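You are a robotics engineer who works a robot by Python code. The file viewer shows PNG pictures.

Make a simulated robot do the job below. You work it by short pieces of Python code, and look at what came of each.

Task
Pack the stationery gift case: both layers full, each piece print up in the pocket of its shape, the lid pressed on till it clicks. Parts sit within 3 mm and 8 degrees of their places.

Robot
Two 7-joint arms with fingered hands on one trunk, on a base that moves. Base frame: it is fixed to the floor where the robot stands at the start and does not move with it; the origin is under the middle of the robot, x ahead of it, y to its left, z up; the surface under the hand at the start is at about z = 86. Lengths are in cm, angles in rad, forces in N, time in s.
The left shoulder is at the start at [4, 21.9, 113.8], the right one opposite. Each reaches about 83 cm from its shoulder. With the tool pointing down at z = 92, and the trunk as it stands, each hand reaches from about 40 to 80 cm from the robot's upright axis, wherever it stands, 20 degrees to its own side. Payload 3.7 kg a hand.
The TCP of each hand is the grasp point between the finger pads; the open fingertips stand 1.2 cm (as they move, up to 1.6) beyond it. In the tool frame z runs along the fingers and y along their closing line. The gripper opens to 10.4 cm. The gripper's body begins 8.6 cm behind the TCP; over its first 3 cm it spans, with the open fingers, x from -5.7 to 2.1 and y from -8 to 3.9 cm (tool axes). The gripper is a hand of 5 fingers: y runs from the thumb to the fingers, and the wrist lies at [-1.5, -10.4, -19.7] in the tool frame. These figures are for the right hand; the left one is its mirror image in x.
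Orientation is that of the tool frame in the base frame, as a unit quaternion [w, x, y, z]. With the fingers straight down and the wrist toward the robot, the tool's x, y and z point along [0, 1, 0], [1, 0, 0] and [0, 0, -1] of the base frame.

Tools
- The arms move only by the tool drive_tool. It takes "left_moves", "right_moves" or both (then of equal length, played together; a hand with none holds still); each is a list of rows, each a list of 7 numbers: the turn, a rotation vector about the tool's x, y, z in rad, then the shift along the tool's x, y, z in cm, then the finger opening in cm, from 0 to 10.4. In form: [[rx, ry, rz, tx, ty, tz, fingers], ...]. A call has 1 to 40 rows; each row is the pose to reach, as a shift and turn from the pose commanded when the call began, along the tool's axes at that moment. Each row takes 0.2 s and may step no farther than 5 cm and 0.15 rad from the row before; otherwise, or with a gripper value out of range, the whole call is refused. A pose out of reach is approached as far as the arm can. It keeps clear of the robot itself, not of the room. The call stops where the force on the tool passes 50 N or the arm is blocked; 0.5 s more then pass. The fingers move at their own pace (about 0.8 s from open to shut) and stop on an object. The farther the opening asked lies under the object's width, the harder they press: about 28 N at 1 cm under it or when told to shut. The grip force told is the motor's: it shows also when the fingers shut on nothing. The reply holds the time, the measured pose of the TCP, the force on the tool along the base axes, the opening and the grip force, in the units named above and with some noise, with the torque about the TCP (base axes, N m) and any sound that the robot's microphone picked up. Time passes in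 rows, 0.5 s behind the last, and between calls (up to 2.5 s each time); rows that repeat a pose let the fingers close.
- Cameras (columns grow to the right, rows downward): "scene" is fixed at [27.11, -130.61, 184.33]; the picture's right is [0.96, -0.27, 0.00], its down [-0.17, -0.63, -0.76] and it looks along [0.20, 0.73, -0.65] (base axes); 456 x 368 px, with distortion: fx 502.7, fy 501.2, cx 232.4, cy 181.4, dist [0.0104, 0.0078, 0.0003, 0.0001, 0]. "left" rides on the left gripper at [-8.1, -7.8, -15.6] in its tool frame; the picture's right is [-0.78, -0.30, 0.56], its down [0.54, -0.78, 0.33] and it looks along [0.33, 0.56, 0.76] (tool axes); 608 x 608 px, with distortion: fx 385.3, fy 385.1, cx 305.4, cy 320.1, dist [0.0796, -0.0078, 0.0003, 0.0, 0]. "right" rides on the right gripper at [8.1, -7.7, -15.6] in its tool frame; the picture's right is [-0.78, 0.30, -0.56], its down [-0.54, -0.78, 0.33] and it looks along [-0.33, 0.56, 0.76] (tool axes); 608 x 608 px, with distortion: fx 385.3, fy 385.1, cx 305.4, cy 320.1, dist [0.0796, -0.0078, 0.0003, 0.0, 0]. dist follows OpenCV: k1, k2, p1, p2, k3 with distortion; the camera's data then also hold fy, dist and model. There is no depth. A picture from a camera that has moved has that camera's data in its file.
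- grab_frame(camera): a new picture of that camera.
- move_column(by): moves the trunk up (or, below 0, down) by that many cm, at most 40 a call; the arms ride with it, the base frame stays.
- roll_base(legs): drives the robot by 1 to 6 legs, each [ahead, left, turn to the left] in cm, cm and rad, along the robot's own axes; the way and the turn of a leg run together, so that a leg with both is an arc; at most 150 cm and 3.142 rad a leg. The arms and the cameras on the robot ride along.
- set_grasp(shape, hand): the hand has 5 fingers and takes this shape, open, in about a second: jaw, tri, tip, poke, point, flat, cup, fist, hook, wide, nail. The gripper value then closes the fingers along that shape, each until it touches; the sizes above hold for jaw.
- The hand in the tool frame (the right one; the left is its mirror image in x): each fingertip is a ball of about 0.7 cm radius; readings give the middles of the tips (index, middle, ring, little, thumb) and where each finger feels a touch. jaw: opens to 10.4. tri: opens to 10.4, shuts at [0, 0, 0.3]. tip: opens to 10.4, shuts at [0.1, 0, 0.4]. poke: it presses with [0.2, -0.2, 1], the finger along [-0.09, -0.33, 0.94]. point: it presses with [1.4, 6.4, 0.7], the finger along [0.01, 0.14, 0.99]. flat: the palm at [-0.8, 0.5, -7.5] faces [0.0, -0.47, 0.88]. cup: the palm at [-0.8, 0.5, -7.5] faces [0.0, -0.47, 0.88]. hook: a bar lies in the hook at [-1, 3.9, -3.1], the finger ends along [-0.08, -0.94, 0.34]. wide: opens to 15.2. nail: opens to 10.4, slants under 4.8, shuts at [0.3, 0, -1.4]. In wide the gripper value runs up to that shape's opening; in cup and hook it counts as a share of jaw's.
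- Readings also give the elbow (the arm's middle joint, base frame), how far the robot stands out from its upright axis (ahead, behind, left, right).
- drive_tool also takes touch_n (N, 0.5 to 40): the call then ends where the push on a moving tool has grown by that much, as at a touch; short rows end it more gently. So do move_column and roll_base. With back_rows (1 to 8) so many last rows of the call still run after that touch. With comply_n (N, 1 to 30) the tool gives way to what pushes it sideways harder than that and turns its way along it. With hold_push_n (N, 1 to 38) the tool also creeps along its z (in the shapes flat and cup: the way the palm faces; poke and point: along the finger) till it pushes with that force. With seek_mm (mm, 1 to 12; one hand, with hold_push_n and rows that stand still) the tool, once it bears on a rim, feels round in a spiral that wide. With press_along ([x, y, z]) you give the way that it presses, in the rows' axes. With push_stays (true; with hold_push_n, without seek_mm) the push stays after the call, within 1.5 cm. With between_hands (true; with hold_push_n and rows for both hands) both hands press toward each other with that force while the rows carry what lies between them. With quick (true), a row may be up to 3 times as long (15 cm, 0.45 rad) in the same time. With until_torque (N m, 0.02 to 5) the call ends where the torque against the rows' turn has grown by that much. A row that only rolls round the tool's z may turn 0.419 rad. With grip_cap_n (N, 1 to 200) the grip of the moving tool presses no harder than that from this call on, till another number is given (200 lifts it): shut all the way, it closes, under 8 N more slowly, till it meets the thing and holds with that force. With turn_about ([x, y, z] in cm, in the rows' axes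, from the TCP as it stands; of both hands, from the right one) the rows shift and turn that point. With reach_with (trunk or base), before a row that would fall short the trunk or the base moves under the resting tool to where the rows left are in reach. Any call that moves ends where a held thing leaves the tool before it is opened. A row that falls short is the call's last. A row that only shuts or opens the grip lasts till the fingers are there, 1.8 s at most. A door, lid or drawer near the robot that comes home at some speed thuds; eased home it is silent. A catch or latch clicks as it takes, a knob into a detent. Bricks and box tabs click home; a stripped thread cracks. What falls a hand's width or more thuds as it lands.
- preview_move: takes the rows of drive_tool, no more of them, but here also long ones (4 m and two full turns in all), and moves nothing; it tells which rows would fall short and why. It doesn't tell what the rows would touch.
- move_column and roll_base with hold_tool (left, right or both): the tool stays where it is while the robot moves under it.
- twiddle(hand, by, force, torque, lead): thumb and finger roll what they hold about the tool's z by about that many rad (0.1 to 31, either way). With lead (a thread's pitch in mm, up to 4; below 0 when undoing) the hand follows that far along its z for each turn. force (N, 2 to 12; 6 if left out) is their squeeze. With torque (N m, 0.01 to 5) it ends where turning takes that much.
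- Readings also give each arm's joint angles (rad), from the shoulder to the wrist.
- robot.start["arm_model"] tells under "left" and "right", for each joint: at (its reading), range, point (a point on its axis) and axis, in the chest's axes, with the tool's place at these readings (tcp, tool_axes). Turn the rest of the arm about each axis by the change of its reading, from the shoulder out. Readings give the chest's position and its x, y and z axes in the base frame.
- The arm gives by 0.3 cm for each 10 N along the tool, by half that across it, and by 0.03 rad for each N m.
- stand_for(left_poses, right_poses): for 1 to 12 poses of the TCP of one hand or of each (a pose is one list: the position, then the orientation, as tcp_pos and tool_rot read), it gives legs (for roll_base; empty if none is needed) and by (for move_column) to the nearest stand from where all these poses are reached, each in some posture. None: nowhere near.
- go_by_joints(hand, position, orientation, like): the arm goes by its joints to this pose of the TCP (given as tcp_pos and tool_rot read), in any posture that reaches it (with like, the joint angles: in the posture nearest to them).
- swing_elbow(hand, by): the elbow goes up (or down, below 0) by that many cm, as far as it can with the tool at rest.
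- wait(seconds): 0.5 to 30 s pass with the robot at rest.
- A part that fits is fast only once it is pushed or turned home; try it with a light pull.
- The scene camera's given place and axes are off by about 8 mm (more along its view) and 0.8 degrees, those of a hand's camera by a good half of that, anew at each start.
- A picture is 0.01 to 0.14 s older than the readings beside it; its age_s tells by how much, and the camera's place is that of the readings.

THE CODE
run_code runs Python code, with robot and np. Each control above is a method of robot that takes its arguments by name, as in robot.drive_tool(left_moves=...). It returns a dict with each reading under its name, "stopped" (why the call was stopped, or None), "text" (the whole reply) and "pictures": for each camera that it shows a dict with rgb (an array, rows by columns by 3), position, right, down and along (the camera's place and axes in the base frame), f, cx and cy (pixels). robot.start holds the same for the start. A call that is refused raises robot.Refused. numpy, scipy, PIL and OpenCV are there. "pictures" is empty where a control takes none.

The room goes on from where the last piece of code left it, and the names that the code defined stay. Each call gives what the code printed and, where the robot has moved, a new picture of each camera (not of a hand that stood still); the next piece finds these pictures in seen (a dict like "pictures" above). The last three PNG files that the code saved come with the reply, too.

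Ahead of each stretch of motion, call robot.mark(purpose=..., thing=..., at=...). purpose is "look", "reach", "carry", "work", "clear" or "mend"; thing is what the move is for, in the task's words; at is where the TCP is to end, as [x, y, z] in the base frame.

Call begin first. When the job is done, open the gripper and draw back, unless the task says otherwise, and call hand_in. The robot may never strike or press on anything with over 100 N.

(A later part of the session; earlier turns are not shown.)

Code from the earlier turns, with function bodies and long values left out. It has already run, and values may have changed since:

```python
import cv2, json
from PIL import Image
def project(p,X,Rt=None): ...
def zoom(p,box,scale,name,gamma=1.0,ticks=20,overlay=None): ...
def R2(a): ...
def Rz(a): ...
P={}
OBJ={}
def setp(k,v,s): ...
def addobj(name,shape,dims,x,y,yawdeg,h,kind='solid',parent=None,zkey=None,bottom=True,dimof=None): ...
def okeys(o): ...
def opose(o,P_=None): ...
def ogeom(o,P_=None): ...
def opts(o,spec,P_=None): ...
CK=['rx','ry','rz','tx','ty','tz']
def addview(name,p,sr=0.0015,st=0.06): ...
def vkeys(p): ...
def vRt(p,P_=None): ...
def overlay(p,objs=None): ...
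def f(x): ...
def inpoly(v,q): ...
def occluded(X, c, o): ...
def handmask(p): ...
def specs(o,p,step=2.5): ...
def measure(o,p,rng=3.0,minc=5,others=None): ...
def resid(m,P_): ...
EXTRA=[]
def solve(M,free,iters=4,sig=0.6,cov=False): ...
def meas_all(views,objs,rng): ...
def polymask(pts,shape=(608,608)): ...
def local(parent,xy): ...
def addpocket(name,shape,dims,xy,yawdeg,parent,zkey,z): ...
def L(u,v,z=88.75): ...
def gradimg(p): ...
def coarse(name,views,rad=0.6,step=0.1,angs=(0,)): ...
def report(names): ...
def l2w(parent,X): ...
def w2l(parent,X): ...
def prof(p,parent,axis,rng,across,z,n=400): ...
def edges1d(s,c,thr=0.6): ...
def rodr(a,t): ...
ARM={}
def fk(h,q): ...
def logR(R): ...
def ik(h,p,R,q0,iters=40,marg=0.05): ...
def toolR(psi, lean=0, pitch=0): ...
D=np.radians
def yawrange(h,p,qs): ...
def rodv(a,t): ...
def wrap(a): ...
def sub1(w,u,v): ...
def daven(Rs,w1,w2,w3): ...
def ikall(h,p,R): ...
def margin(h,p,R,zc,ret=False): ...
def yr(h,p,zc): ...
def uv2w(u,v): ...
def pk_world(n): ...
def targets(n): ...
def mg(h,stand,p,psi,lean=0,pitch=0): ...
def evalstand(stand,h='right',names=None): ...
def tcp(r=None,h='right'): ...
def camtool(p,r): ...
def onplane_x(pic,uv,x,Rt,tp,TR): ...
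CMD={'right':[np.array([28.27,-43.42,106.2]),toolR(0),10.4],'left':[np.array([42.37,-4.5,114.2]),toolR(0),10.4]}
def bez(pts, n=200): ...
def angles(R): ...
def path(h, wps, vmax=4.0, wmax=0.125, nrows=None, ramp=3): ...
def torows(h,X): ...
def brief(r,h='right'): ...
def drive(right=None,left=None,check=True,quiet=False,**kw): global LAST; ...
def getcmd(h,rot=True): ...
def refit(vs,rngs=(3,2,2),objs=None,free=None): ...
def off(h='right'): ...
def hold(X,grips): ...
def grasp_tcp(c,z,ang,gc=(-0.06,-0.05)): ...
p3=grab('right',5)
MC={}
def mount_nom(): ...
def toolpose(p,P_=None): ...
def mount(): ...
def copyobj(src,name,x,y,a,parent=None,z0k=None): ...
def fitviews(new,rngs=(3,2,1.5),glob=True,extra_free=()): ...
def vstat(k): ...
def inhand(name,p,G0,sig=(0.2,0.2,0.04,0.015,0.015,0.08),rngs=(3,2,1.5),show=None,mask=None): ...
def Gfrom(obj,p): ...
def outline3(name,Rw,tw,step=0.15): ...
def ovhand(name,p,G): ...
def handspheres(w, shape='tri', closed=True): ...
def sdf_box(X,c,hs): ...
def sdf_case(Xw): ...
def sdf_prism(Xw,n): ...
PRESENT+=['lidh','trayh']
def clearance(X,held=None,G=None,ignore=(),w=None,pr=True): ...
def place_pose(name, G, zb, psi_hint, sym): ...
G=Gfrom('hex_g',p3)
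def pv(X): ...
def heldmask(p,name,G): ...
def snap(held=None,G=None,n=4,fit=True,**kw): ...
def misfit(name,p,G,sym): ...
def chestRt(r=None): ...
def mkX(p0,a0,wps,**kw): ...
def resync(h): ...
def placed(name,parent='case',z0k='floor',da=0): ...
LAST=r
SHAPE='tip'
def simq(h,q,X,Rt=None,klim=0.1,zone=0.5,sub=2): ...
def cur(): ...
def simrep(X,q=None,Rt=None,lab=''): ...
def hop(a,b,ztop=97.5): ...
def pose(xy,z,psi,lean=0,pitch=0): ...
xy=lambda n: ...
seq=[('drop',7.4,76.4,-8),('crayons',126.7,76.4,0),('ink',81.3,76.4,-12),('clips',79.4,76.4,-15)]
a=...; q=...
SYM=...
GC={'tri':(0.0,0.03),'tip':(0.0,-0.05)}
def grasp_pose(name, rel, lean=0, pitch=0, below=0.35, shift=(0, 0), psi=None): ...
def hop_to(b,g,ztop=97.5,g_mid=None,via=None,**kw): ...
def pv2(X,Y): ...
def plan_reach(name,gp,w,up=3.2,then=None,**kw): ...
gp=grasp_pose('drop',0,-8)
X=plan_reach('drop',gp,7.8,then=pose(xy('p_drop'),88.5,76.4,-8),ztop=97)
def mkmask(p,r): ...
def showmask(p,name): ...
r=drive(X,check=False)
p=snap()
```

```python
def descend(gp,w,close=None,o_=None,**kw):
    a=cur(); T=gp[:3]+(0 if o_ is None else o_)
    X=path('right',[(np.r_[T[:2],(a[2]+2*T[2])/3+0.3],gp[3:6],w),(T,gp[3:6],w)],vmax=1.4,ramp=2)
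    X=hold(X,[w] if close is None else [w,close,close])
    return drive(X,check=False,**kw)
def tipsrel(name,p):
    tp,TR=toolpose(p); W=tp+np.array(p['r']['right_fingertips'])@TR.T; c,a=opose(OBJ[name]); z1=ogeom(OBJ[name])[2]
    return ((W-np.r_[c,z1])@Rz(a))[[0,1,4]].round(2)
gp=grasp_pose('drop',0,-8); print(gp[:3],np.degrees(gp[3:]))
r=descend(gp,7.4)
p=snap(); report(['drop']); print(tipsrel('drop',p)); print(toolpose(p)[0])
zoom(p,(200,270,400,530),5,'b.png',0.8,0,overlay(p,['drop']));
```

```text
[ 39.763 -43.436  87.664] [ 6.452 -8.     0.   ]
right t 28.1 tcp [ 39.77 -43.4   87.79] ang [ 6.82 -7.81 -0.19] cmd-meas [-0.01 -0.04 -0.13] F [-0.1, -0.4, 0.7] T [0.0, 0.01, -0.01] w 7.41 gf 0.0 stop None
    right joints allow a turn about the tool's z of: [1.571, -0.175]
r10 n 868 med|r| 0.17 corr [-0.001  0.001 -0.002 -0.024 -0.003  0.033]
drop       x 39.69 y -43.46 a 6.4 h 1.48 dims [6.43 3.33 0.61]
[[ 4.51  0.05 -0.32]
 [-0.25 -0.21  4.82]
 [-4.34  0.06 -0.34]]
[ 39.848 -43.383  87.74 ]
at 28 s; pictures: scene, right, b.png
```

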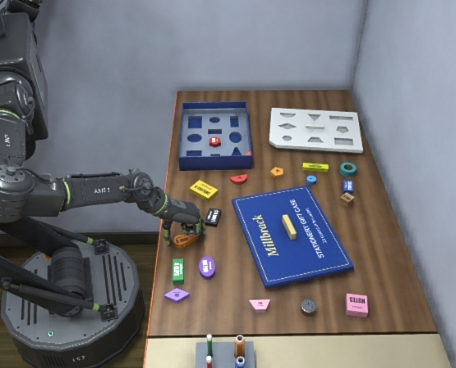

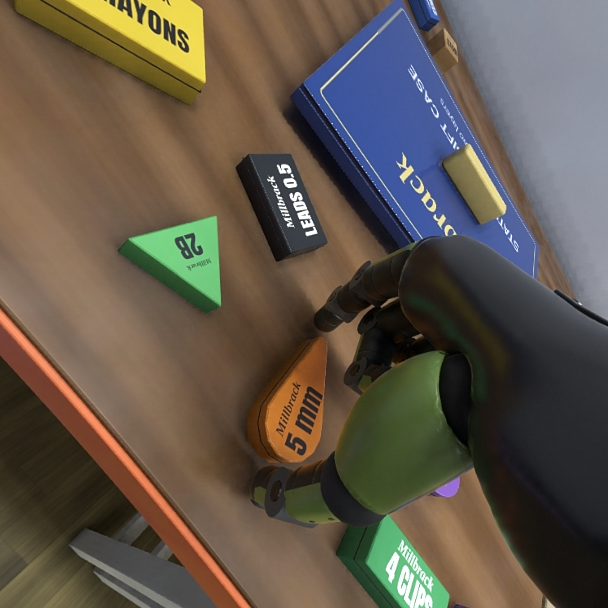

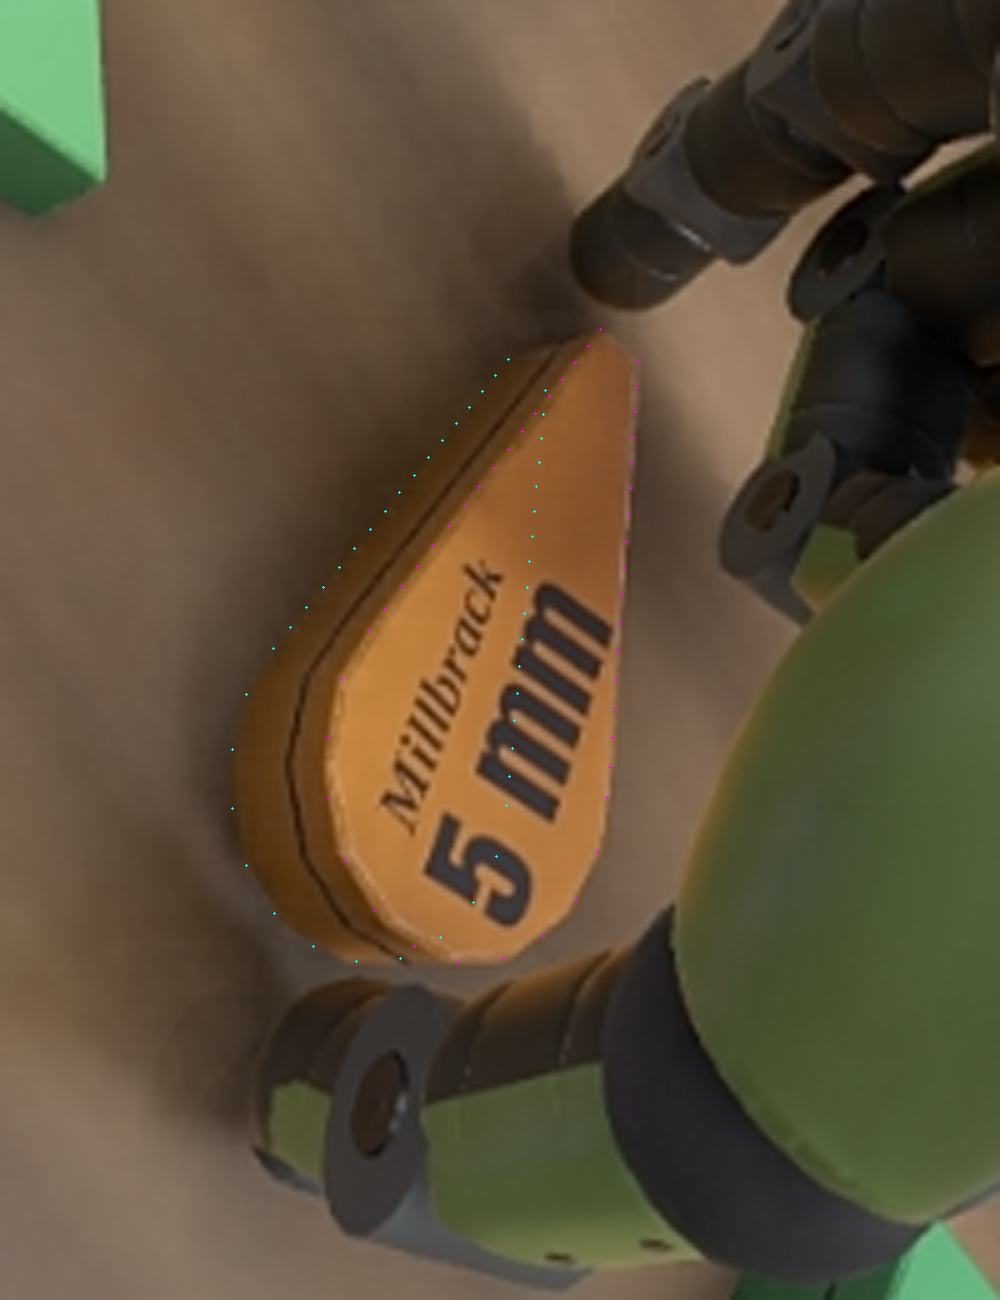

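```python
def close(w,dz=0,dxy=(0,0),**kw):
    a=cur(); a[:3]+=[dxy[0],dxy[1],dz]; return drive(hold(np.array([a]),[w,w]) if (dz or any(dxy)) else hold(np.array([a]),[w,w])[1:],check=False,**kw)
def grasped(name):
    global G
    c,a=opose(OBJ[name]); copyobj(name,name+'_g',c[0],c[1],a); PRESENT.remove(name); PRESENT.append(name+'_g')
    p=snap(fit=False); coarse(name+'_g',[p['name']],0.3,0.05,(-0.06,-0.03,0,0.03,0.06)); fitviews([p['name']]); vstat(p['name']); PRESENT.remove(name+'_g')
    report([name,name+'_g']); G=Gfrom(name+'_g',p); print('G',G[1],'tips',tipsrel(name+'_g',p).tolist())
    return p
r=close(5.2,dz=-0.08,dxy=(-0.05,-0.04))
pg=grasped('drop')
G1,m=inhand('drop',pg,G,mask=pg['hmask'])
zoom(pg,(220,290,380,500),6,'b.png',0.8,0,ovhand('drop',pg,G));
```

```text
right t 29.8 tcp [ 39.73 -43.43  87.56] ang [ 6.82 -7.81 -0.19] cmd-meas [-0.02 -0.05  0.02] F [0.6, 0.2, 0.3] T [0.01, -0.01, -0.03] w 5.93 gf 10.0 stop None
    right_mean force: [0.17, -0.19, 0.24]
    right_touch: [[-0.02, 3.23, 0.42], -, -, -, [-0.04, -3.24, 0.3]]
    right joints allow a turn about the tool's z of: [1.571, -0.175]
r11 n 852 med|r| 0.15 corr [ 0.001  0.002 -0.     0.063  0.003  0.036]
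drop       x 39.63 y -43.50 a 6.4 h 1.47 dims [6.44 3.34 0.61]
drop_g     x 39.60 y -43.61 a 6.6 h 1.47 dims [6.44 3.34 0.61]
G [ 0.058 -0.157  1.44 ] tips [[3.78, 0.04, -0.44], [-0.12, 0.02, 5.52], [-3.62, 0.09, -0.31]]
inhand drop d [ 0.003 -0.008  0.002] [-0.36 -0.18  0.24] n 118 med 0.21
at 30 s; pictures: scene, right, b.png
```

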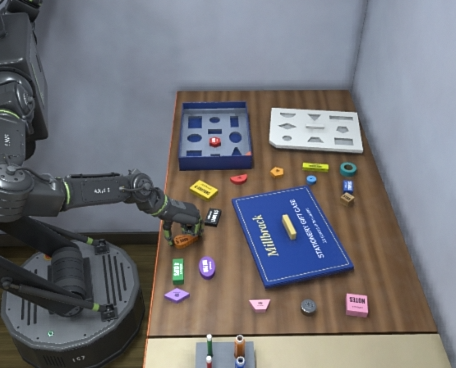

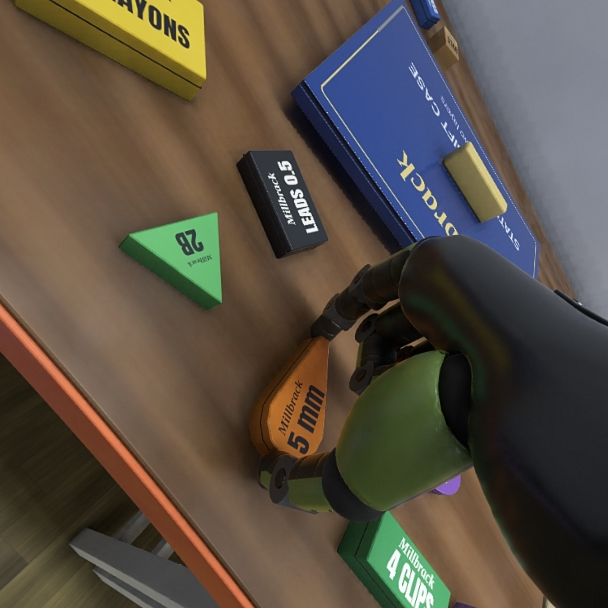

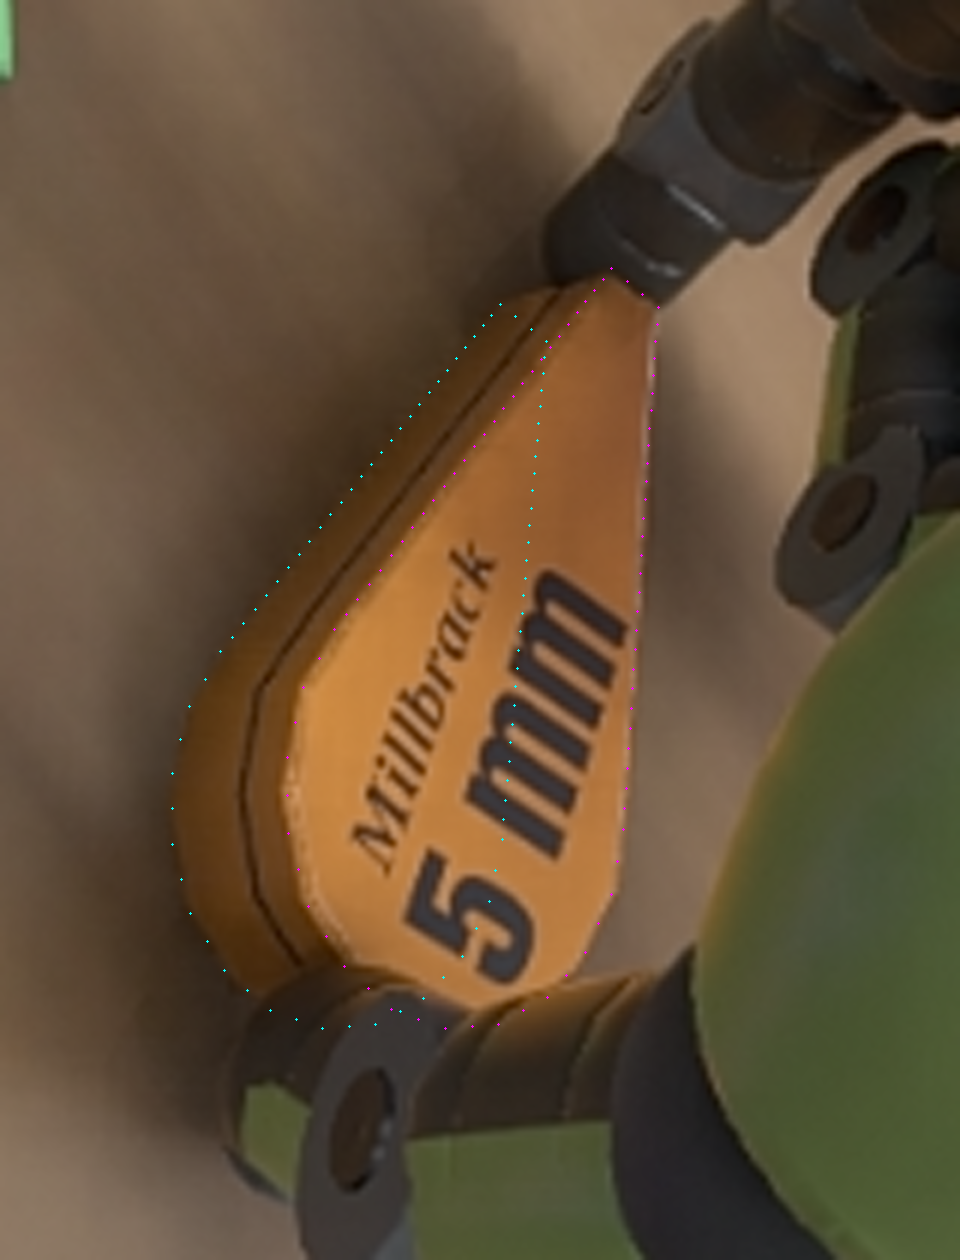

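```python
def addtouch(obj,p,sig=0.06):
    T=[np.array(t,float) for t in p['r']['right_touch'] if t is not None and not isinstance(t,str) and len(t)==3]; o=OBJ[obj]
    def fn(P_):
        tp,TR=toolpose(p,P_); W=tp+np.array(T)@TR.T; v,_,_=ogeom(o,P_); e=np.roll(v,-1,0)-v; nr=np.c_[e[:,1],-e[:,0]]; nr/=np.linalg.norm(nr,axis=1)[:,None]
        return (W[:,:2]@nr.T-(nr*v).sum(1)).max(1)/sig
    EXTRA.append((okeys(o)+vkeys(p),fn)); return fn(P)*sig
print(pg['r']['right_touch'])
def gsolve(n=2): return solve([m for l in MC.values() for m in l],[k for k in P if not k.startswith(('none.','tmp.','ih.'))],n,cov=True)
print(addtouch('hex_g',p3),addtouch('drop_g',pg)); MN=mount_nom()
sd=gsolve(3); print([f(P).round(1) for k,f in EXTRA]); print('zt',P['zt'],sd['zt'],np.array([P['right.'+k] for k in CK]),np.array([sd['right.'+k] for k in CK]))
for k in MC: vstat(k)
G=Gfrom('drop_g',pg); print(G[1]); report(['drop_g','p_drop','case'])
def plan_carry(name,psi,hover=0.5,offl=(0,0),w=None,parent='case',**kw):
    T,an=place_pose(name,G,ogeom(OBJ['p_'+name])[2]+hover,D(psi),SYM[name]); T0=T.copy(); T[:2]+=R2(P['case.a'])@np.array(offl,float)
    X=hop_to(np.r_[T,an],None,**kw); X0=np.r_[[cur()],X]; w=w or LAST['right_grip_width']+0.2
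    print('target',T,np.degrees(an),len(X)); clearance(X0,name,G,w=w,ignore=('tray',) if parent=='tray' else ())
    print('seated:',end=' '); clearance(np.array([np.r_[T0-[0,0,hover+0.4],an,0]]*2),None,None,w=w,ignore=('tray',) if parent=='tray' else ())
    simrep(X0,lab='carry'); print('preview',pv(X)); return X
X=plan_carry('drop',76,w=6.2)
```

```text
[[-0.02, 3.23, 0.42], None, None, None, [-0.04, -3.24, 0.3]]
[ 0.229  0.215 -0.112] [ 0.169 -0.125]
[array([0.9, 0.7, 0.9]), array([0.2, 0.4])]
zt 86.11173085220211 0.19270961119054927 [-0.002  0.002 -0.005 -0.128  0.156  0.486] [0.001 0.001 0.001 0.138 0.082 0.148]
scene0 n 608 med|r| 0.17 corr [-0.     0.     0.     0.001  0.     0.001]
left0 n 907 med|r| 0.21 corr [ 0.    -0.     0.    -0.008  0.011 -0.019]
right0 n 769 med|r| 0.13 corr [ 0.001 -0.     0.001  0.063 -0.039 -0.051]
r1 n 578 med|r| 0.11 corr [ 0.001 -0.     0.001 -0.086  0.026 -0.125]
l1 n 732 med|r| 0.19 corr [-0.     0.    -0.     0.005 -0.012  0.018]
r2 n 564 med|r| 0.12 corr [-0.001 -0.001 -0.    -0.017 -0.018 -0.005]
r3 n 502 med|r| 0.11 corr [-0.001 -0.    -0.001  0.111 -0.034 -0.06 ]
r4 n 559 med|r| 0.14 corr [0.002 0.    0.002 0.021 0.019 0.039]
r5 n 1143 med|r| 0.08 corr [ 0.001  0.001  0.    -0.061  0.086 -0.017]
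r6 n 1140 med|r| 0.07 corr [-0.001  0.    -0.001  0.072 -0.052 -0.009]
r7 n 1132 med|r| 0.08 corr [-0.001  0.001  0.    -0.086 -0.054  0.032]
r8 n 1254 med|r| 0.08 corr [-0.001 -0.001  0.001 -0.023  0.047  0.038]
r9 n 931 med|r| 0.14 corr [-0.001 -0.001 -0.002 -0.048  0.034  0.087]
r10 n 868 med|r| 0.13 corr [-0.001  0.    -0.002 -0.029  0.005  0.025]
r11 n 852 med|r| 0.15 corr [ 0.001  0.002 -0.     0.073  0.013  0.044]
[ 0.089 -0.001  1.488]
drop_g     x 39.75 y -43.61 a 6.6 h 1.47 dims [6.44 3.34 0.61]
p_drop     x 6.58 y -8.56 a 90.0 h 1.15 dims [6.62 3.54 0.72]
case       x 57.77 y -2.91 a -13.6 h 5.27 dims [21.8 29.8]
target [ 62.036 -12.749  89.252] [76.558 -7.883 -0.029] 15
clear [('case', (0.86, 15.0, [0.0, -3.8, -0.1]))]
seated: clear [('case', (0.55, 1.0, [0.0, -4.0, -0.9]))]
carry end q [ 1.03  0.36 -0.77  0.99  1.3  -1.26 -1.05] elbow [ 31. -32. 106.] lowest [ 31. -32. 106.] margin 0.43 j4 row 2 q2max 1.69 err 0.00
preview every row is in reach
at 30 s; pictures: scene
```

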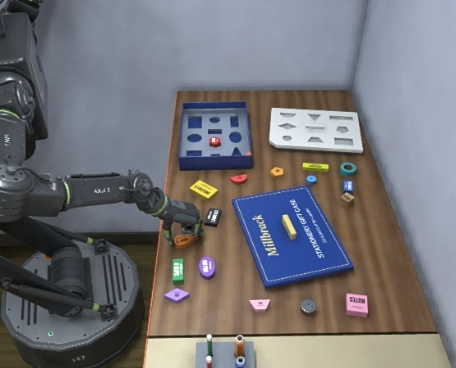

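```python
def check(name,zoomfile='b.png',box=(200,270,400,520),sig=(0.1,0.1,0.04,0.02,0.02,0.03)):
    global G1,ERR
    p=snap(name,G,rngs=(5,3,2,1.5)); G1,m=inhand(name,p,G,sig=sig,mask=p['hmask'])
    E=[misfit(name,p,g,SYM[name]) for g in(G,G1)]
    for e,da,tl in E: print('   off',e.round(3),'yaw %.2f'%np.degrees(da),'tilt',tl.round(2))
    ERR=((E[0][0]+E[1][0])/2,(E[0][1]+E[1][1])/2); p['tp']=toolpose(p)[0]; print('   cmd-cam',(CMD['right'][0]-p['tp']).round(3),np.degrees(angles(CMD['right'][1])-angles(toolpose(p)[1])).round(2))
    zoom(p,box,5,zoomfile,0.65,0,overlay(p,['p_'+name])+ovhand(name,p,G1)); return p
robot.mark(purpose='carry',thing='drop-shaped correction tape',at=[62.0,-12.7,88.4])
r=drive(X,check=False); print(r['right_joint angles'],r['right_elbow'])
p=check('drop')
```

```text
right t 33.2 tcp [ 62.11 -12.67  89.27] ang [76.54 -8.09  0.08] cmd-meas [-0.07 -0.08 -0.02] F [-0.3, 0.0, -0.6] T [0.03, -0.01, -0.01] w 5.92 gf 10.4 stop None
    right_touch: [[0.05, 3.2, 0.41], -, -, -, [-0.03, -3.32, 0.33]]
    right joints allow a turn about the tool's z of: [3.142, -0.524]
[1.028, 0.367, -0.771, 1.023, 1.292, -1.26, -1.033] [30.41, -31.81, 105.81]
r12 n 707 med|r| 0.07 corr [-0.003  0.    -0.     0.053 -0.007 -0.057]
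inhand drop d [-0.055 -0.033 -0.02 ] [-0.47  0.63  0.07] n 124 med 0.26
   off [0.008 0.076 0.543] yaw -0.12 tilt [-0.01  0.25]
   off [0.027 0.014 0.523] yaw -0.05 tilt [-0.32  0.97]
   cmd-cam [-0.    -0.058 -0.009] [ 0.1   0.07 -0.24]
at 33 s; pictures: scene, right, b.png
```

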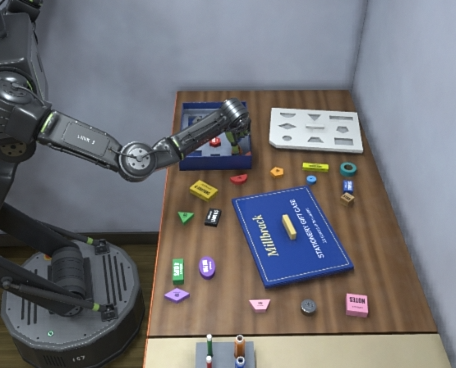

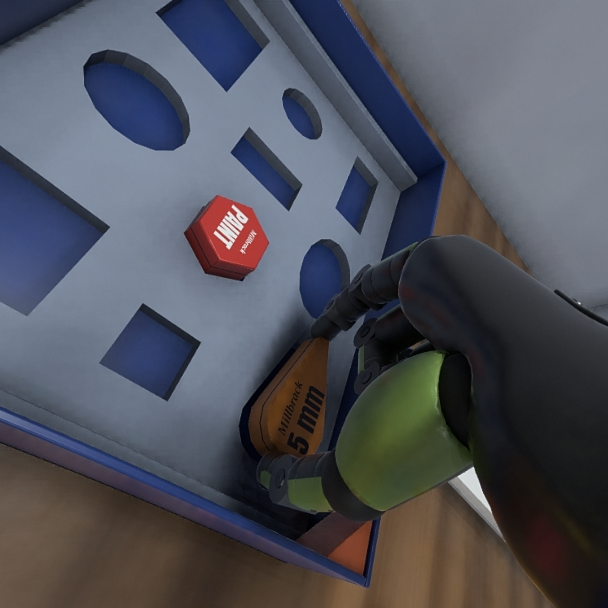

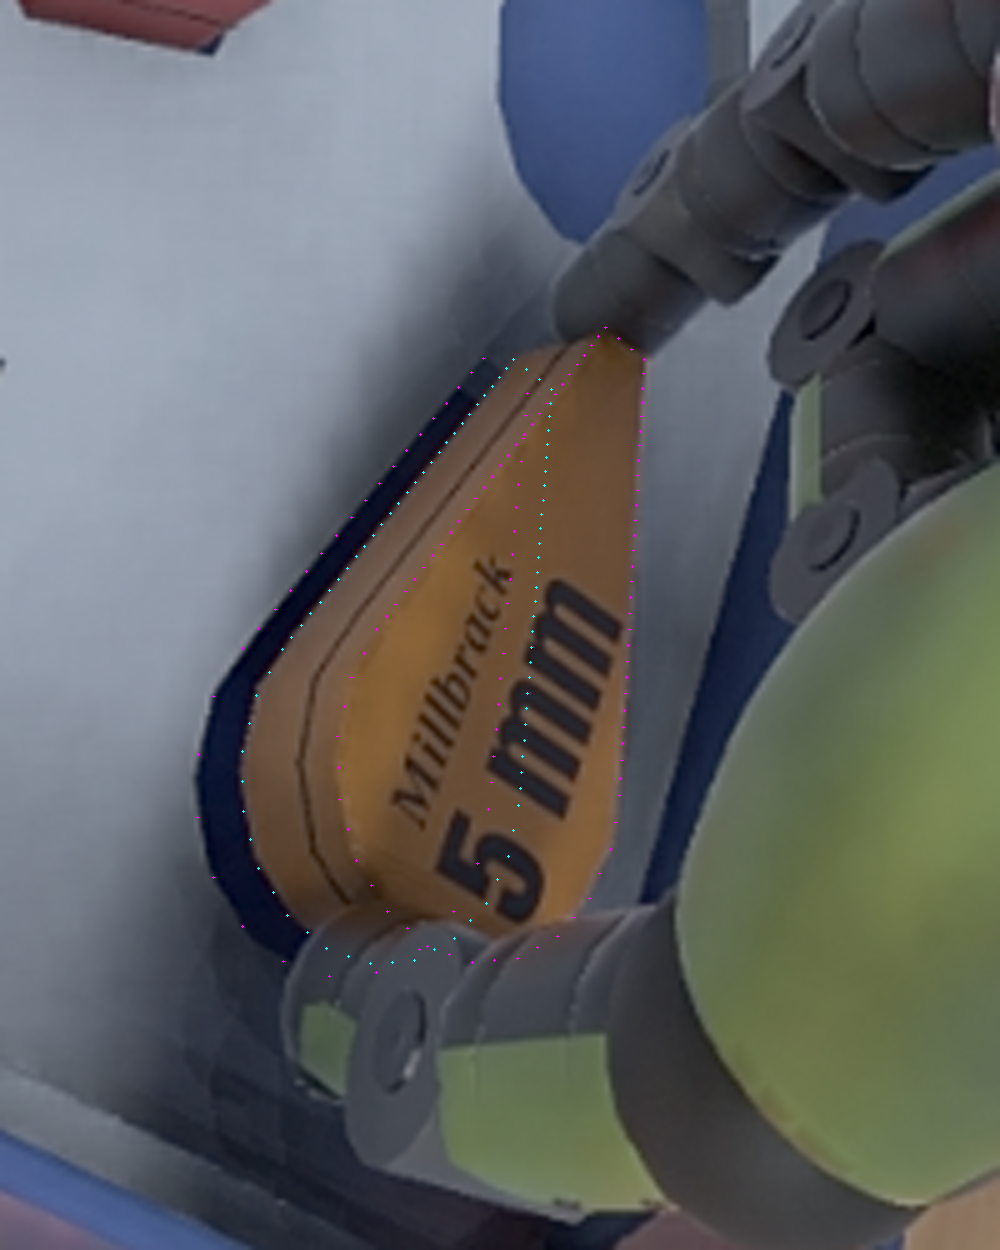

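```python
def insert(name,p,depth,touch=2.5,keep=0.5):
    a=cur(); e,da=ERR; o_=CMD['right'][0]-p['tp']
    tgt=p['tp'][:2]-e[:2]+keep*o_[:2]; an=a[3:6].copy(); an[0]-=da
    top=e[2]; z0=p['tp'][2]; tot=top+depth; n=int(np.ceil(tot/0.25))
    dz=np.r_[0.03,np.linspace(0.15,tot,n)] if np.linalg.norm(tgt-a[:2])>0.06 else np.linspace(0.15,tot,n)
    X=np.array([np.r_[tgt,z0-d,an,a[6]] for d in dz]); print('shift',(tgt-a[:2]).round(3))
    return drive(X,check=False,touch_n=touch)
r=insert('drop',p,0.62)
p=check('drop')
```

```text
shift [-0.017 -0.016]
right t 34.9 tcp [ 62.05 -12.8   88.41] ang [76.42 -8.08 -0.04] cmd-meas [-0.08  0.04 -0.  ] F [-0.5, -0.2, 2.0] T [0.06, 0.0, 0.07] w 5.92 gf 9.7 stop stopped in row 5 (right hand): the force on the tool changed by as much as was asked; the commanded pose now lies on the row's line, as far along as the tool got
    right_touch: [[0.02, 3.32, 0.44], -, -, -, [-0.01, -3.31, 0.3]]
    right joints allow a turn about the tool's z of: [3.142, -0.524]
    stopped in row 5 (right hand): the force on the tool changed by as much as was asked; the commanded pose now lies on the row's line, as far along as the tool got
r13 n 685 med|r| 0.06 corr [-0.001  0.    -0.     0.062  0.045 -0.   ]
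inhand drop d [ 0.055  0.021 -0.006] [-2.53  0.96 -0.01] n 128 med 0.38
   off [ 0.076  0.032 -0.287] yaw -0.21 tilt [-0.15  0.13]
   off [ 0.069  0.091 -0.292] yaw -0.24 tilt [-2.38  1.67]
   cmd-cam [-0.102 -0.008  0.005] [ 0.29  0.18 -0.09]
at 35 s; pictures: scene, right, b.png
```

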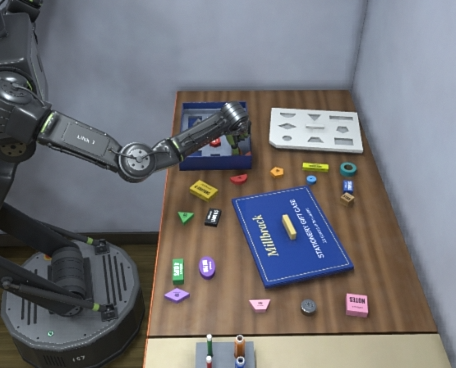

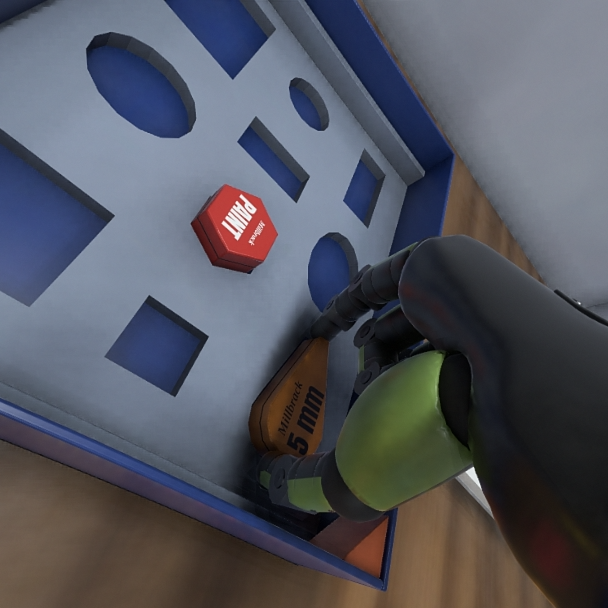

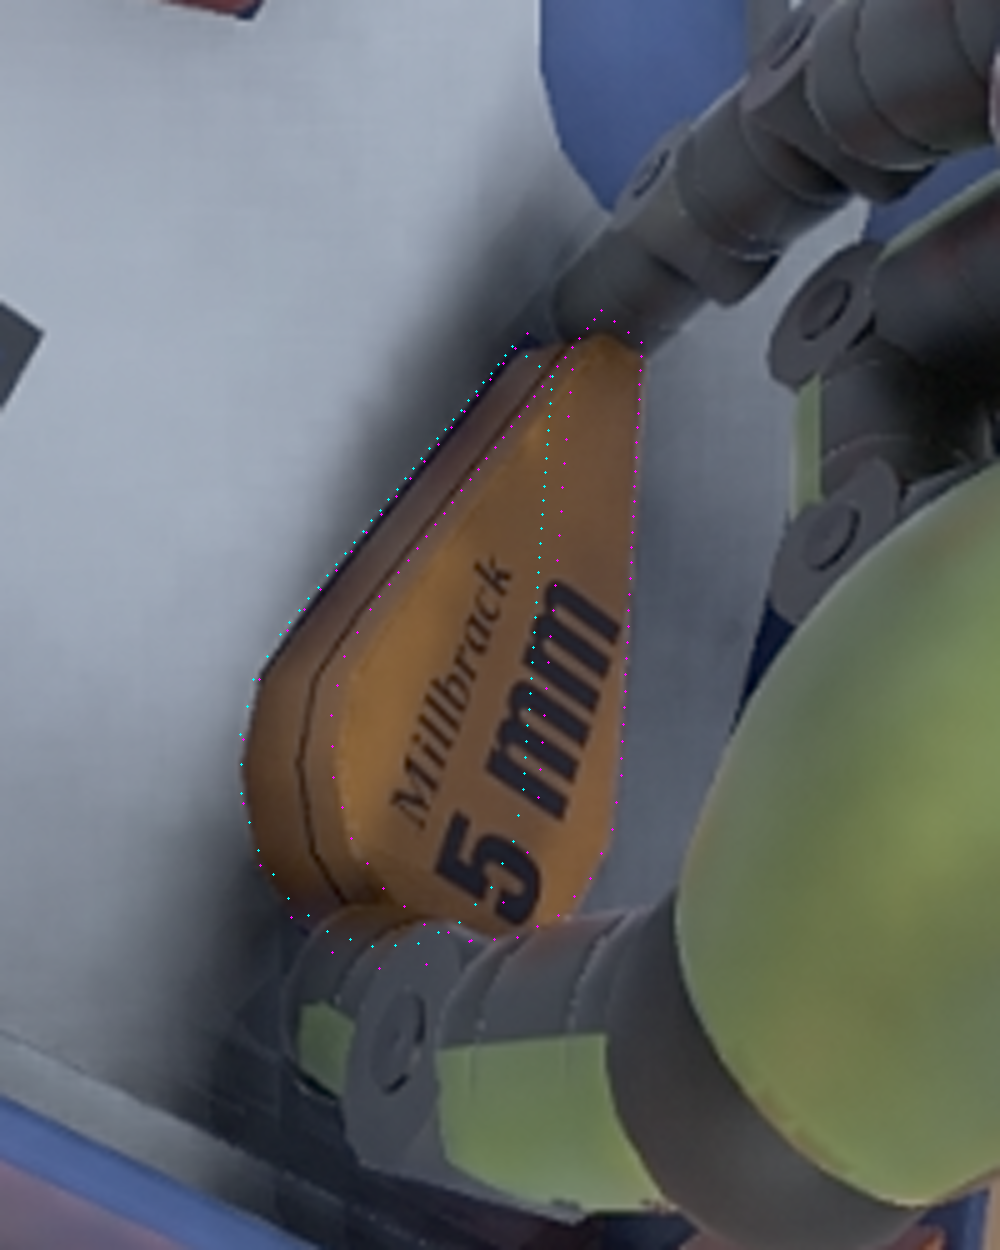

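```python
Rm,tm=mount(); I3=np.eye(3)
print(LAST['right_fingertips'])
for nm,uv,x in[('idxPIP',(358.5,277.5),1.2),('idxDIP',(330.5,304),0.85),('thIP',(280,478),0.85),('midPIP',(365,331.5),-0.15),('midDIP',(366.5,376.5),-0.2)]: print(nm,onplane_x(p,uv,x,(Rm,tm),np.zeros(3),I3))
for nm,uv,x in[('idxPIP',(341,282),1.75),('idxDIP',(309,313),1.68),('thIP',(288,445),0.9)]: print('hex',nm,onplane_x(p,uv,x,(Rm,tm),np.zeros(3),I3))
for nm,uv,x in[('idxPIP',(347,272),1.65),('idxDIP',(316.5,300),1.55),('thIP',(281,467),0.8)]: print('3.25',nm,onplane_x(p,uv,x,(Rm,tm),np.zeros(3),I3))
Sp=handspheres(2*(3.72-0.6),'tip')
im=zoom(p,(230,230,450,540),4,None,0.6,0)
for s in Sp:
    uv=(project(p,s[:3],(Rm,tm))-[230,230]+0.5)*4; cv2.circle(im,(int(uv[0]),int(uv[1])),int(4*385*s[3]/((s[:3]-tm)@Rm[:,2])),(255,255,0),1)
Image.fromarray(im).save('a.png')
report(['crayons','p_crayons'])
```

```text
[[-0.05, 3.62, 0.41], [-0.93, -0.33, -5.79], [-2.52, -0.55, -6.44], [-3.74, -0.64, -7.0], [-0.01, -3.78, 0.28]]
idxPIP [[ 1.2    4.388 -3.63 ]]
idxDIP [[ 0.85   4.204 -1.185]]
thIP [[ 0.85  -4.512 -1.922]]
midPIP [[-0.15   2.306 -3.289]]
midDIP [[-0.2   -0.205 -4.106]]
hex idxPIP [[ 1.75   3.911 -3.198]]
hex idxDIP [[ 1.68   3.125 -0.95 ]]
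hex thIP [[ 0.9   -3.296 -1.794]]
3.25 idxPIP [[ 1.65   4.603 -3.249]]
3.25 idxDIP [[ 1.55   4.071 -0.95 ]]
3.25 thIP [[ 0.8   -4.084 -1.635]]
crayons    x 48.43 y -26.66 a -53.1 h 1.62 dims [6.97 4.39]
p_crayons  x -6.64 y 8.90 a 90.0 h 1.14 dims [7.17 4.44]
at 35 s; pictures: a.png
```

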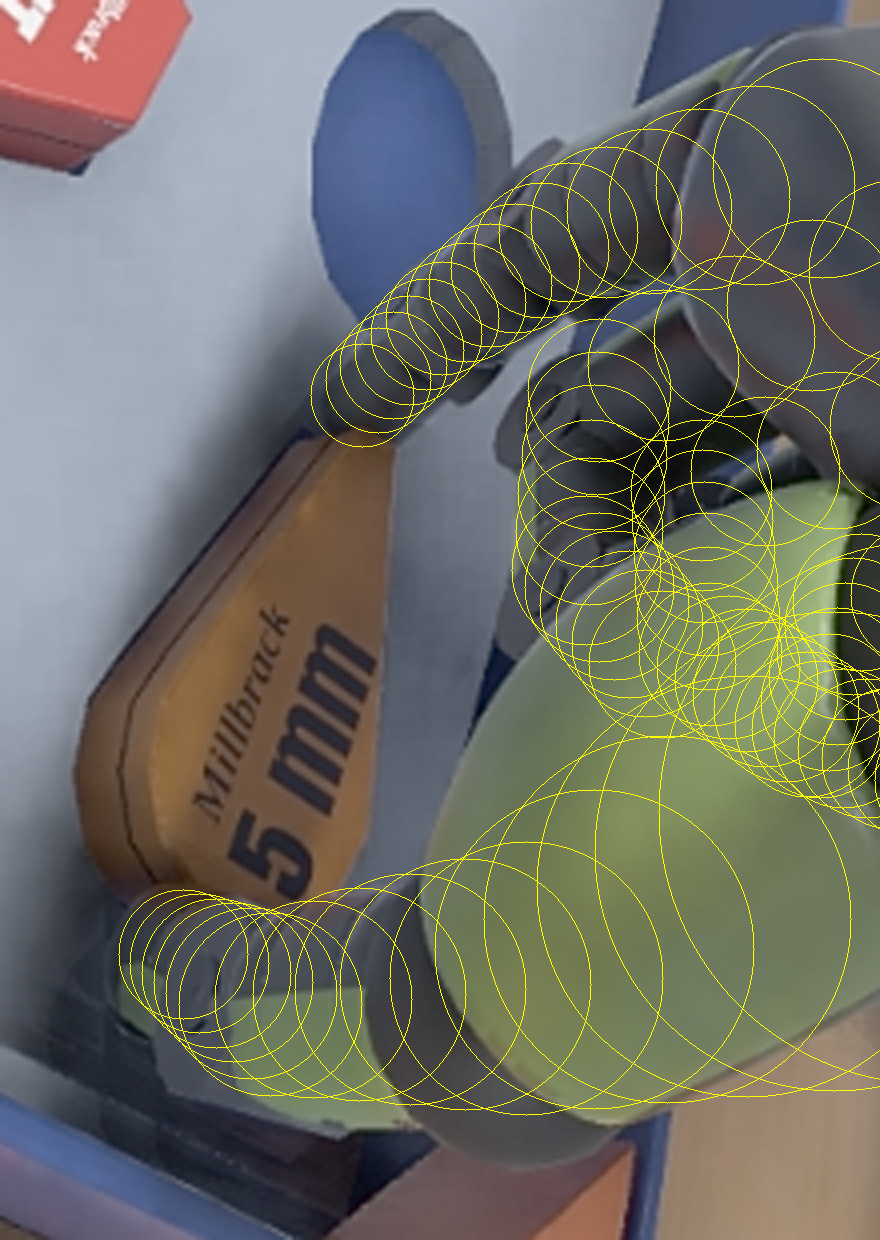

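```python
def handspheres(w,shape='tri',closed=True):
    ty=w/2+0.7; out=[]
    def caps(pts,rs):
        pts=np.array(pts,float)
        for i in range(len(pts)-1):
            for t in np.linspace(0,1,6): out.append(np.r_[pts[i]*(1-t)+pts[i+1]*t,rs[i]*(1-t)+rs[i+1]*t])
    dip=np.interp(ty,[1.2,2.33,3.25,3.62,4.5,5.74],[2.3,3.2,4.0,4.25,4.75,5.25]); pip=np.interp(ty,[1.2,2.33,3.25,4.2,5.74],[3.4,4.0,4.5,4.6,4.5]); zd=np.interp(ty,[2.3,3.25,5.74],[-0.9,-0.95,-1.5])
    xi=0.87 if shape=='tri' else 0.0
    caps([[xi,ty,0.4],[xi+0.1,dip,zd],[max(xi,0.4),pip,-3.4],[1,3,-8]],[0.7,0.75,0.85,0.95])
    if shape=='tri': caps([[-0.85,ty,0.38],[-0.85,dip+np.interp(ty,[2.3,5.8],[0.1,1.0]),-0.9],[-0.85,pip+np.interp(ty,[2.3,5.8],[0.4,1.7]),-3.4],[-0.9,3,-8.2]],[0.7,0.75,0.85,0.95])
    else: caps([[-1,3,-8.2],[-1,2.7,-3.1],[-1,0.3,-3.2],[-1,-0.5,-5]],[0.9,0.85,0.8,0.7])
    ip=np.interp(ty,[1.2,2.14,3.37,3.78,5.97],[2.5,3.3,4.15,4.5,5.4])
    caps([[0,-ty,0.3],[0,-ip,-1.8],[0.2,-4.6,-5.5],[0.3,-3.5,-9]],[0.7,0.9,1.1,1.7])
    caps([[-2.7,2.6,-8],[-2.7,2.6,-3.2],[-2.6,0.3,-3.9],[-2.5,-0.7,-5.4]],[0.9,0.85,0.78,0.7])
    caps([[-4.4,1.5,-8.2],[-4.4,1.9,-4.2],[-4.0,0.2,-4.2],[-3.7,-0.75,-6]],[0.85,0.8,0.75,0.7])
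    return np.array(out)
def release(name,w,shift=(0,0),dz=0.08,rise=1.2,**kw):
    # open in place, then the first stretch straight up
    a=cur(); robot.mark(purpose='clear',thing=NAME[name],at=(a[:3]+[0,0,rise]).tolist())
    b=a.copy(); b[:2]+=R2(P['case.a'])@np.array(shift,float); b[2]+=dz; b[6]=w
    X=np.array([b,b,b+[0,0,rise*0.3,0,0,0,0],b+[0,0,rise,0,0,0,0]])
    r=drive(X,check=False); placed(name,**kw); return r
NAME=dict(crayons='crayons box',clips='clips box',ink='ink pad',drop='correction tape',notes='notes block',tape='tape roll',sharp='pins tin',staples='staples box',stamp='stamp',hex='paint pot',half='half-round eraser',tri='triangle eraser',high='highlighter',rhomb='rhombus eraser',pent='pentagon eraser',blue='round blue piece',trap='trapezoid eraser',leads='leads box',tray='upper tray',lid='lid')
r=release('drop',6.95,shift=(0,0.05),rise=2.0)
p=snap(); report(['drop@','p_drop'])
zoom(p,(200,270,400,520),5,'b.png',0.6,0,overlay(p,['drop@','p_drop']))
gp=grasp_pose('crayons',180,0,-2,below=0.35); print(gp[:3],np.degrees(gp[3:]))
X=plan_reach('crayons',gp,8.2,then=pose(xy('p_crayons'),88.5,76.4,0),ztop=96); print(len(X))
```

```text
right t 36.8 tcp [ 62.06 -12.71  90.43] ang [76.41 -8.21  0.06] cmd-meas [-0.07  0.    0.06] F [0.9, 0.5, 0.6] T [0.02, 0.0, 0.02] w 6.96 gf 0.1 stop None
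    right joints allow a turn about the tool's z of: [3.142, -0.524]
r14 n 764 med|r| 0.06 corr [-0.002 -0.    -0.    -0.066  0.014  0.016]
drop@      x 6.61 y -8.56 a 90.4 h 1.47 dims [6.44 3.34 0.62]
p_drop     x 6.58 y -8.56 a 90.0 h 1.14 dims [6.64 3.54 0.72]
[ 48.405 -26.621  87.692] [126.867   0.     -2.   ]
clear [('crayons', (0.56, 12.0, [0.0, -4.8, -0.1])), ('case', (0.75, 0.0, [0.0, -4.6, -1.4])), ('drop@', (1.68, 0.0, [0.0, 4.2, 0.4]))]
reach end q [ 1.05  0.65 -0.86  1.07  1.69 -1.9  -1.83] elbow [ 27. -40. 108.] lowest [ 31. -32. 107.] margin 0.08 j6 row 8 q2max 0.65 err 0.00
carry end q [ 1.09  0.15 -1.13  1.17  1.28 -1.11 -0.51] elbow [ 33. -25. 106.] lowest [ 33. -25. 106.] margin 0.13 j6 row 1 q2max 0.66 err 0.00
preview every row is in reach
11
at 37 s; pictures: scene, right, b.png
```

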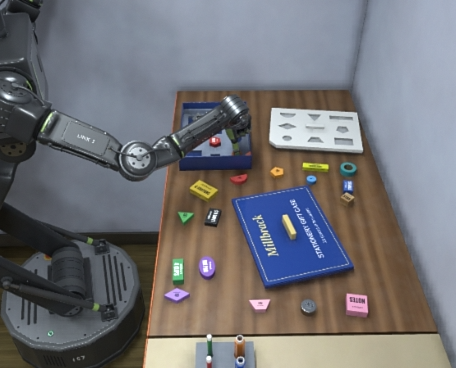

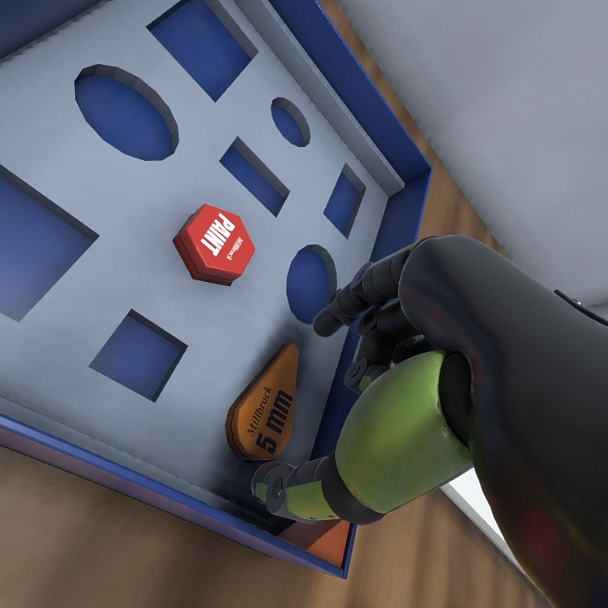

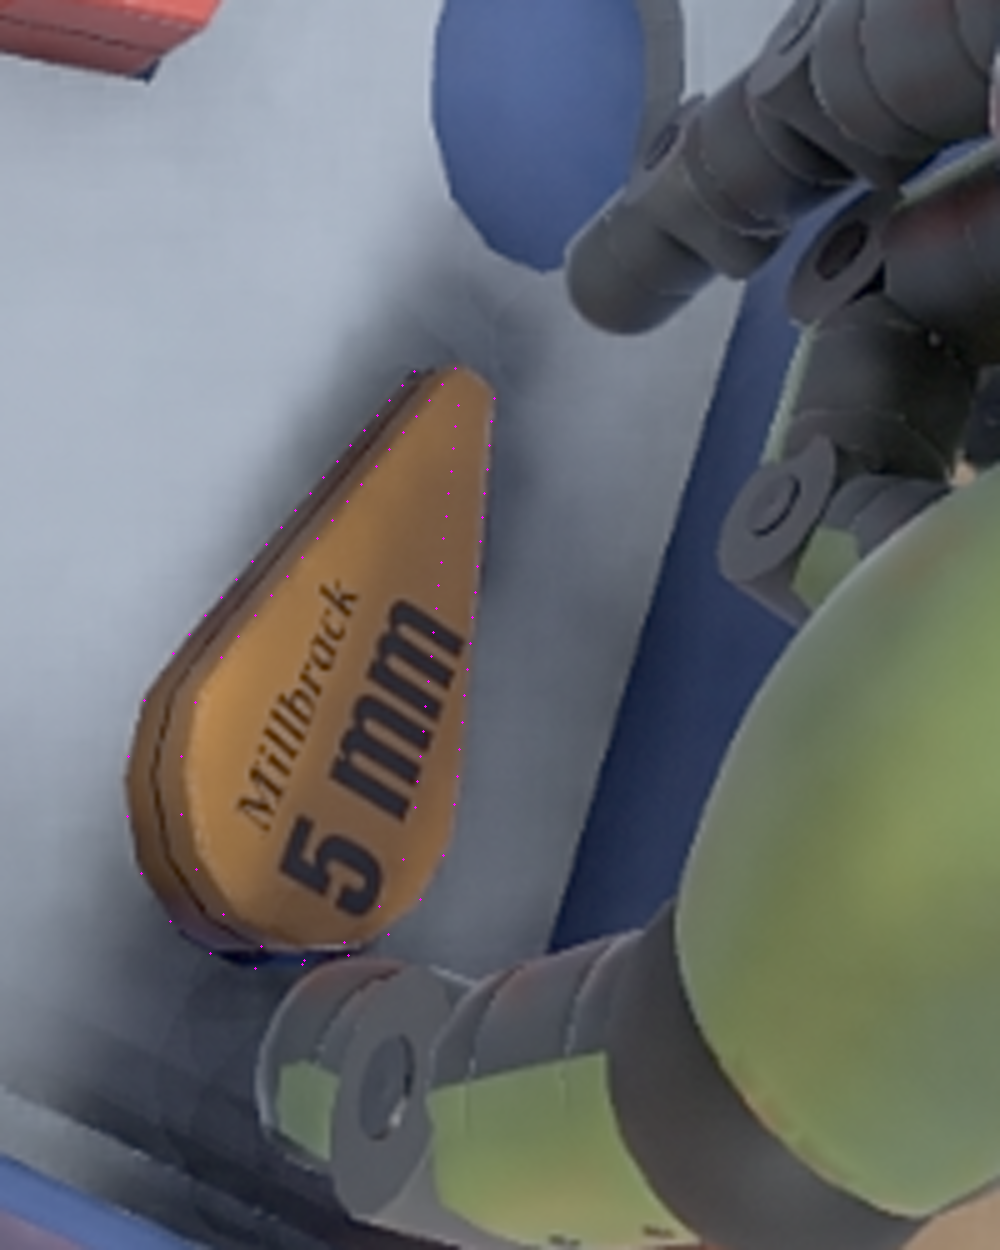

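```python
def do_reach(name,gp,X):
    robot.mark(purpose='reach',thing=NAME[name],at=gp[:3].tolist())
    r=drive(X,check=False); print(r['right_joint angles'],r['right_elbow'])
    p=snap(); report([name]); zoom(p,(130,230,430,560),3.5,'a.png',0.8,0,overlay(p,[name])); return p
X=plan_reach('crayons',gp,8.2,then=pose(xy('p_crayons'),88.5,76.4,0),ztop=97.5)
p=do_reach('crayons',gp,X)
```

```text
clear [('crayons', (0.56, 12.0, [0.0, -4.8, -0.1])), ('case', (0.75, 0.0, [0.0, -4.6, -1.4])), ('drop@', (1.68, 0.0, [0.0, 4.2, 0.4]))]
reach end q [ 1.05  0.65 -0.87  1.07  1.7  -1.9  -1.83] elbow [ 27. -40. 108.] lowest [ 31. -32. 107.] margin 0.07 j6 row 8 q2max 0.65 err 0.00
carry end q [ 1.09  0.15 -1.13  1.17  1.29 -1.1  -0.51] elbow [ 33. -25. 106.] lowest [ 33. -25. 106.] margin 0.13 j6 row 1 q2max 0.66 err 0.00
preview every row is in reach
right t 39.6 tcp [ 48.35 -26.56  90.89] ang [126.72   0.    -2.17] cmd-meas [ 0.05 -0.06  0.  ] F [0.6, -0.5, 0.3] T [-0.02, 0.0, -0.01] w 8.14 gf 0.1 stop None
    right joints allow a turn about the tool's z of: [4.363, -1.396]
[1.089, 0.679, -0.955, 1.08, 1.765, -1.861, -1.822] [27.22, -40.68, 109.14]
r15 n 533 med|r| 0.17 corr [-0.    -0.002 -0.    -0.031  0.041  0.041]
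crayons    x 48.40 y -26.63 a -53.2 h 1.63 dims [6.99 4.38]
at 40 s; pictures: scene, right, a.png
```

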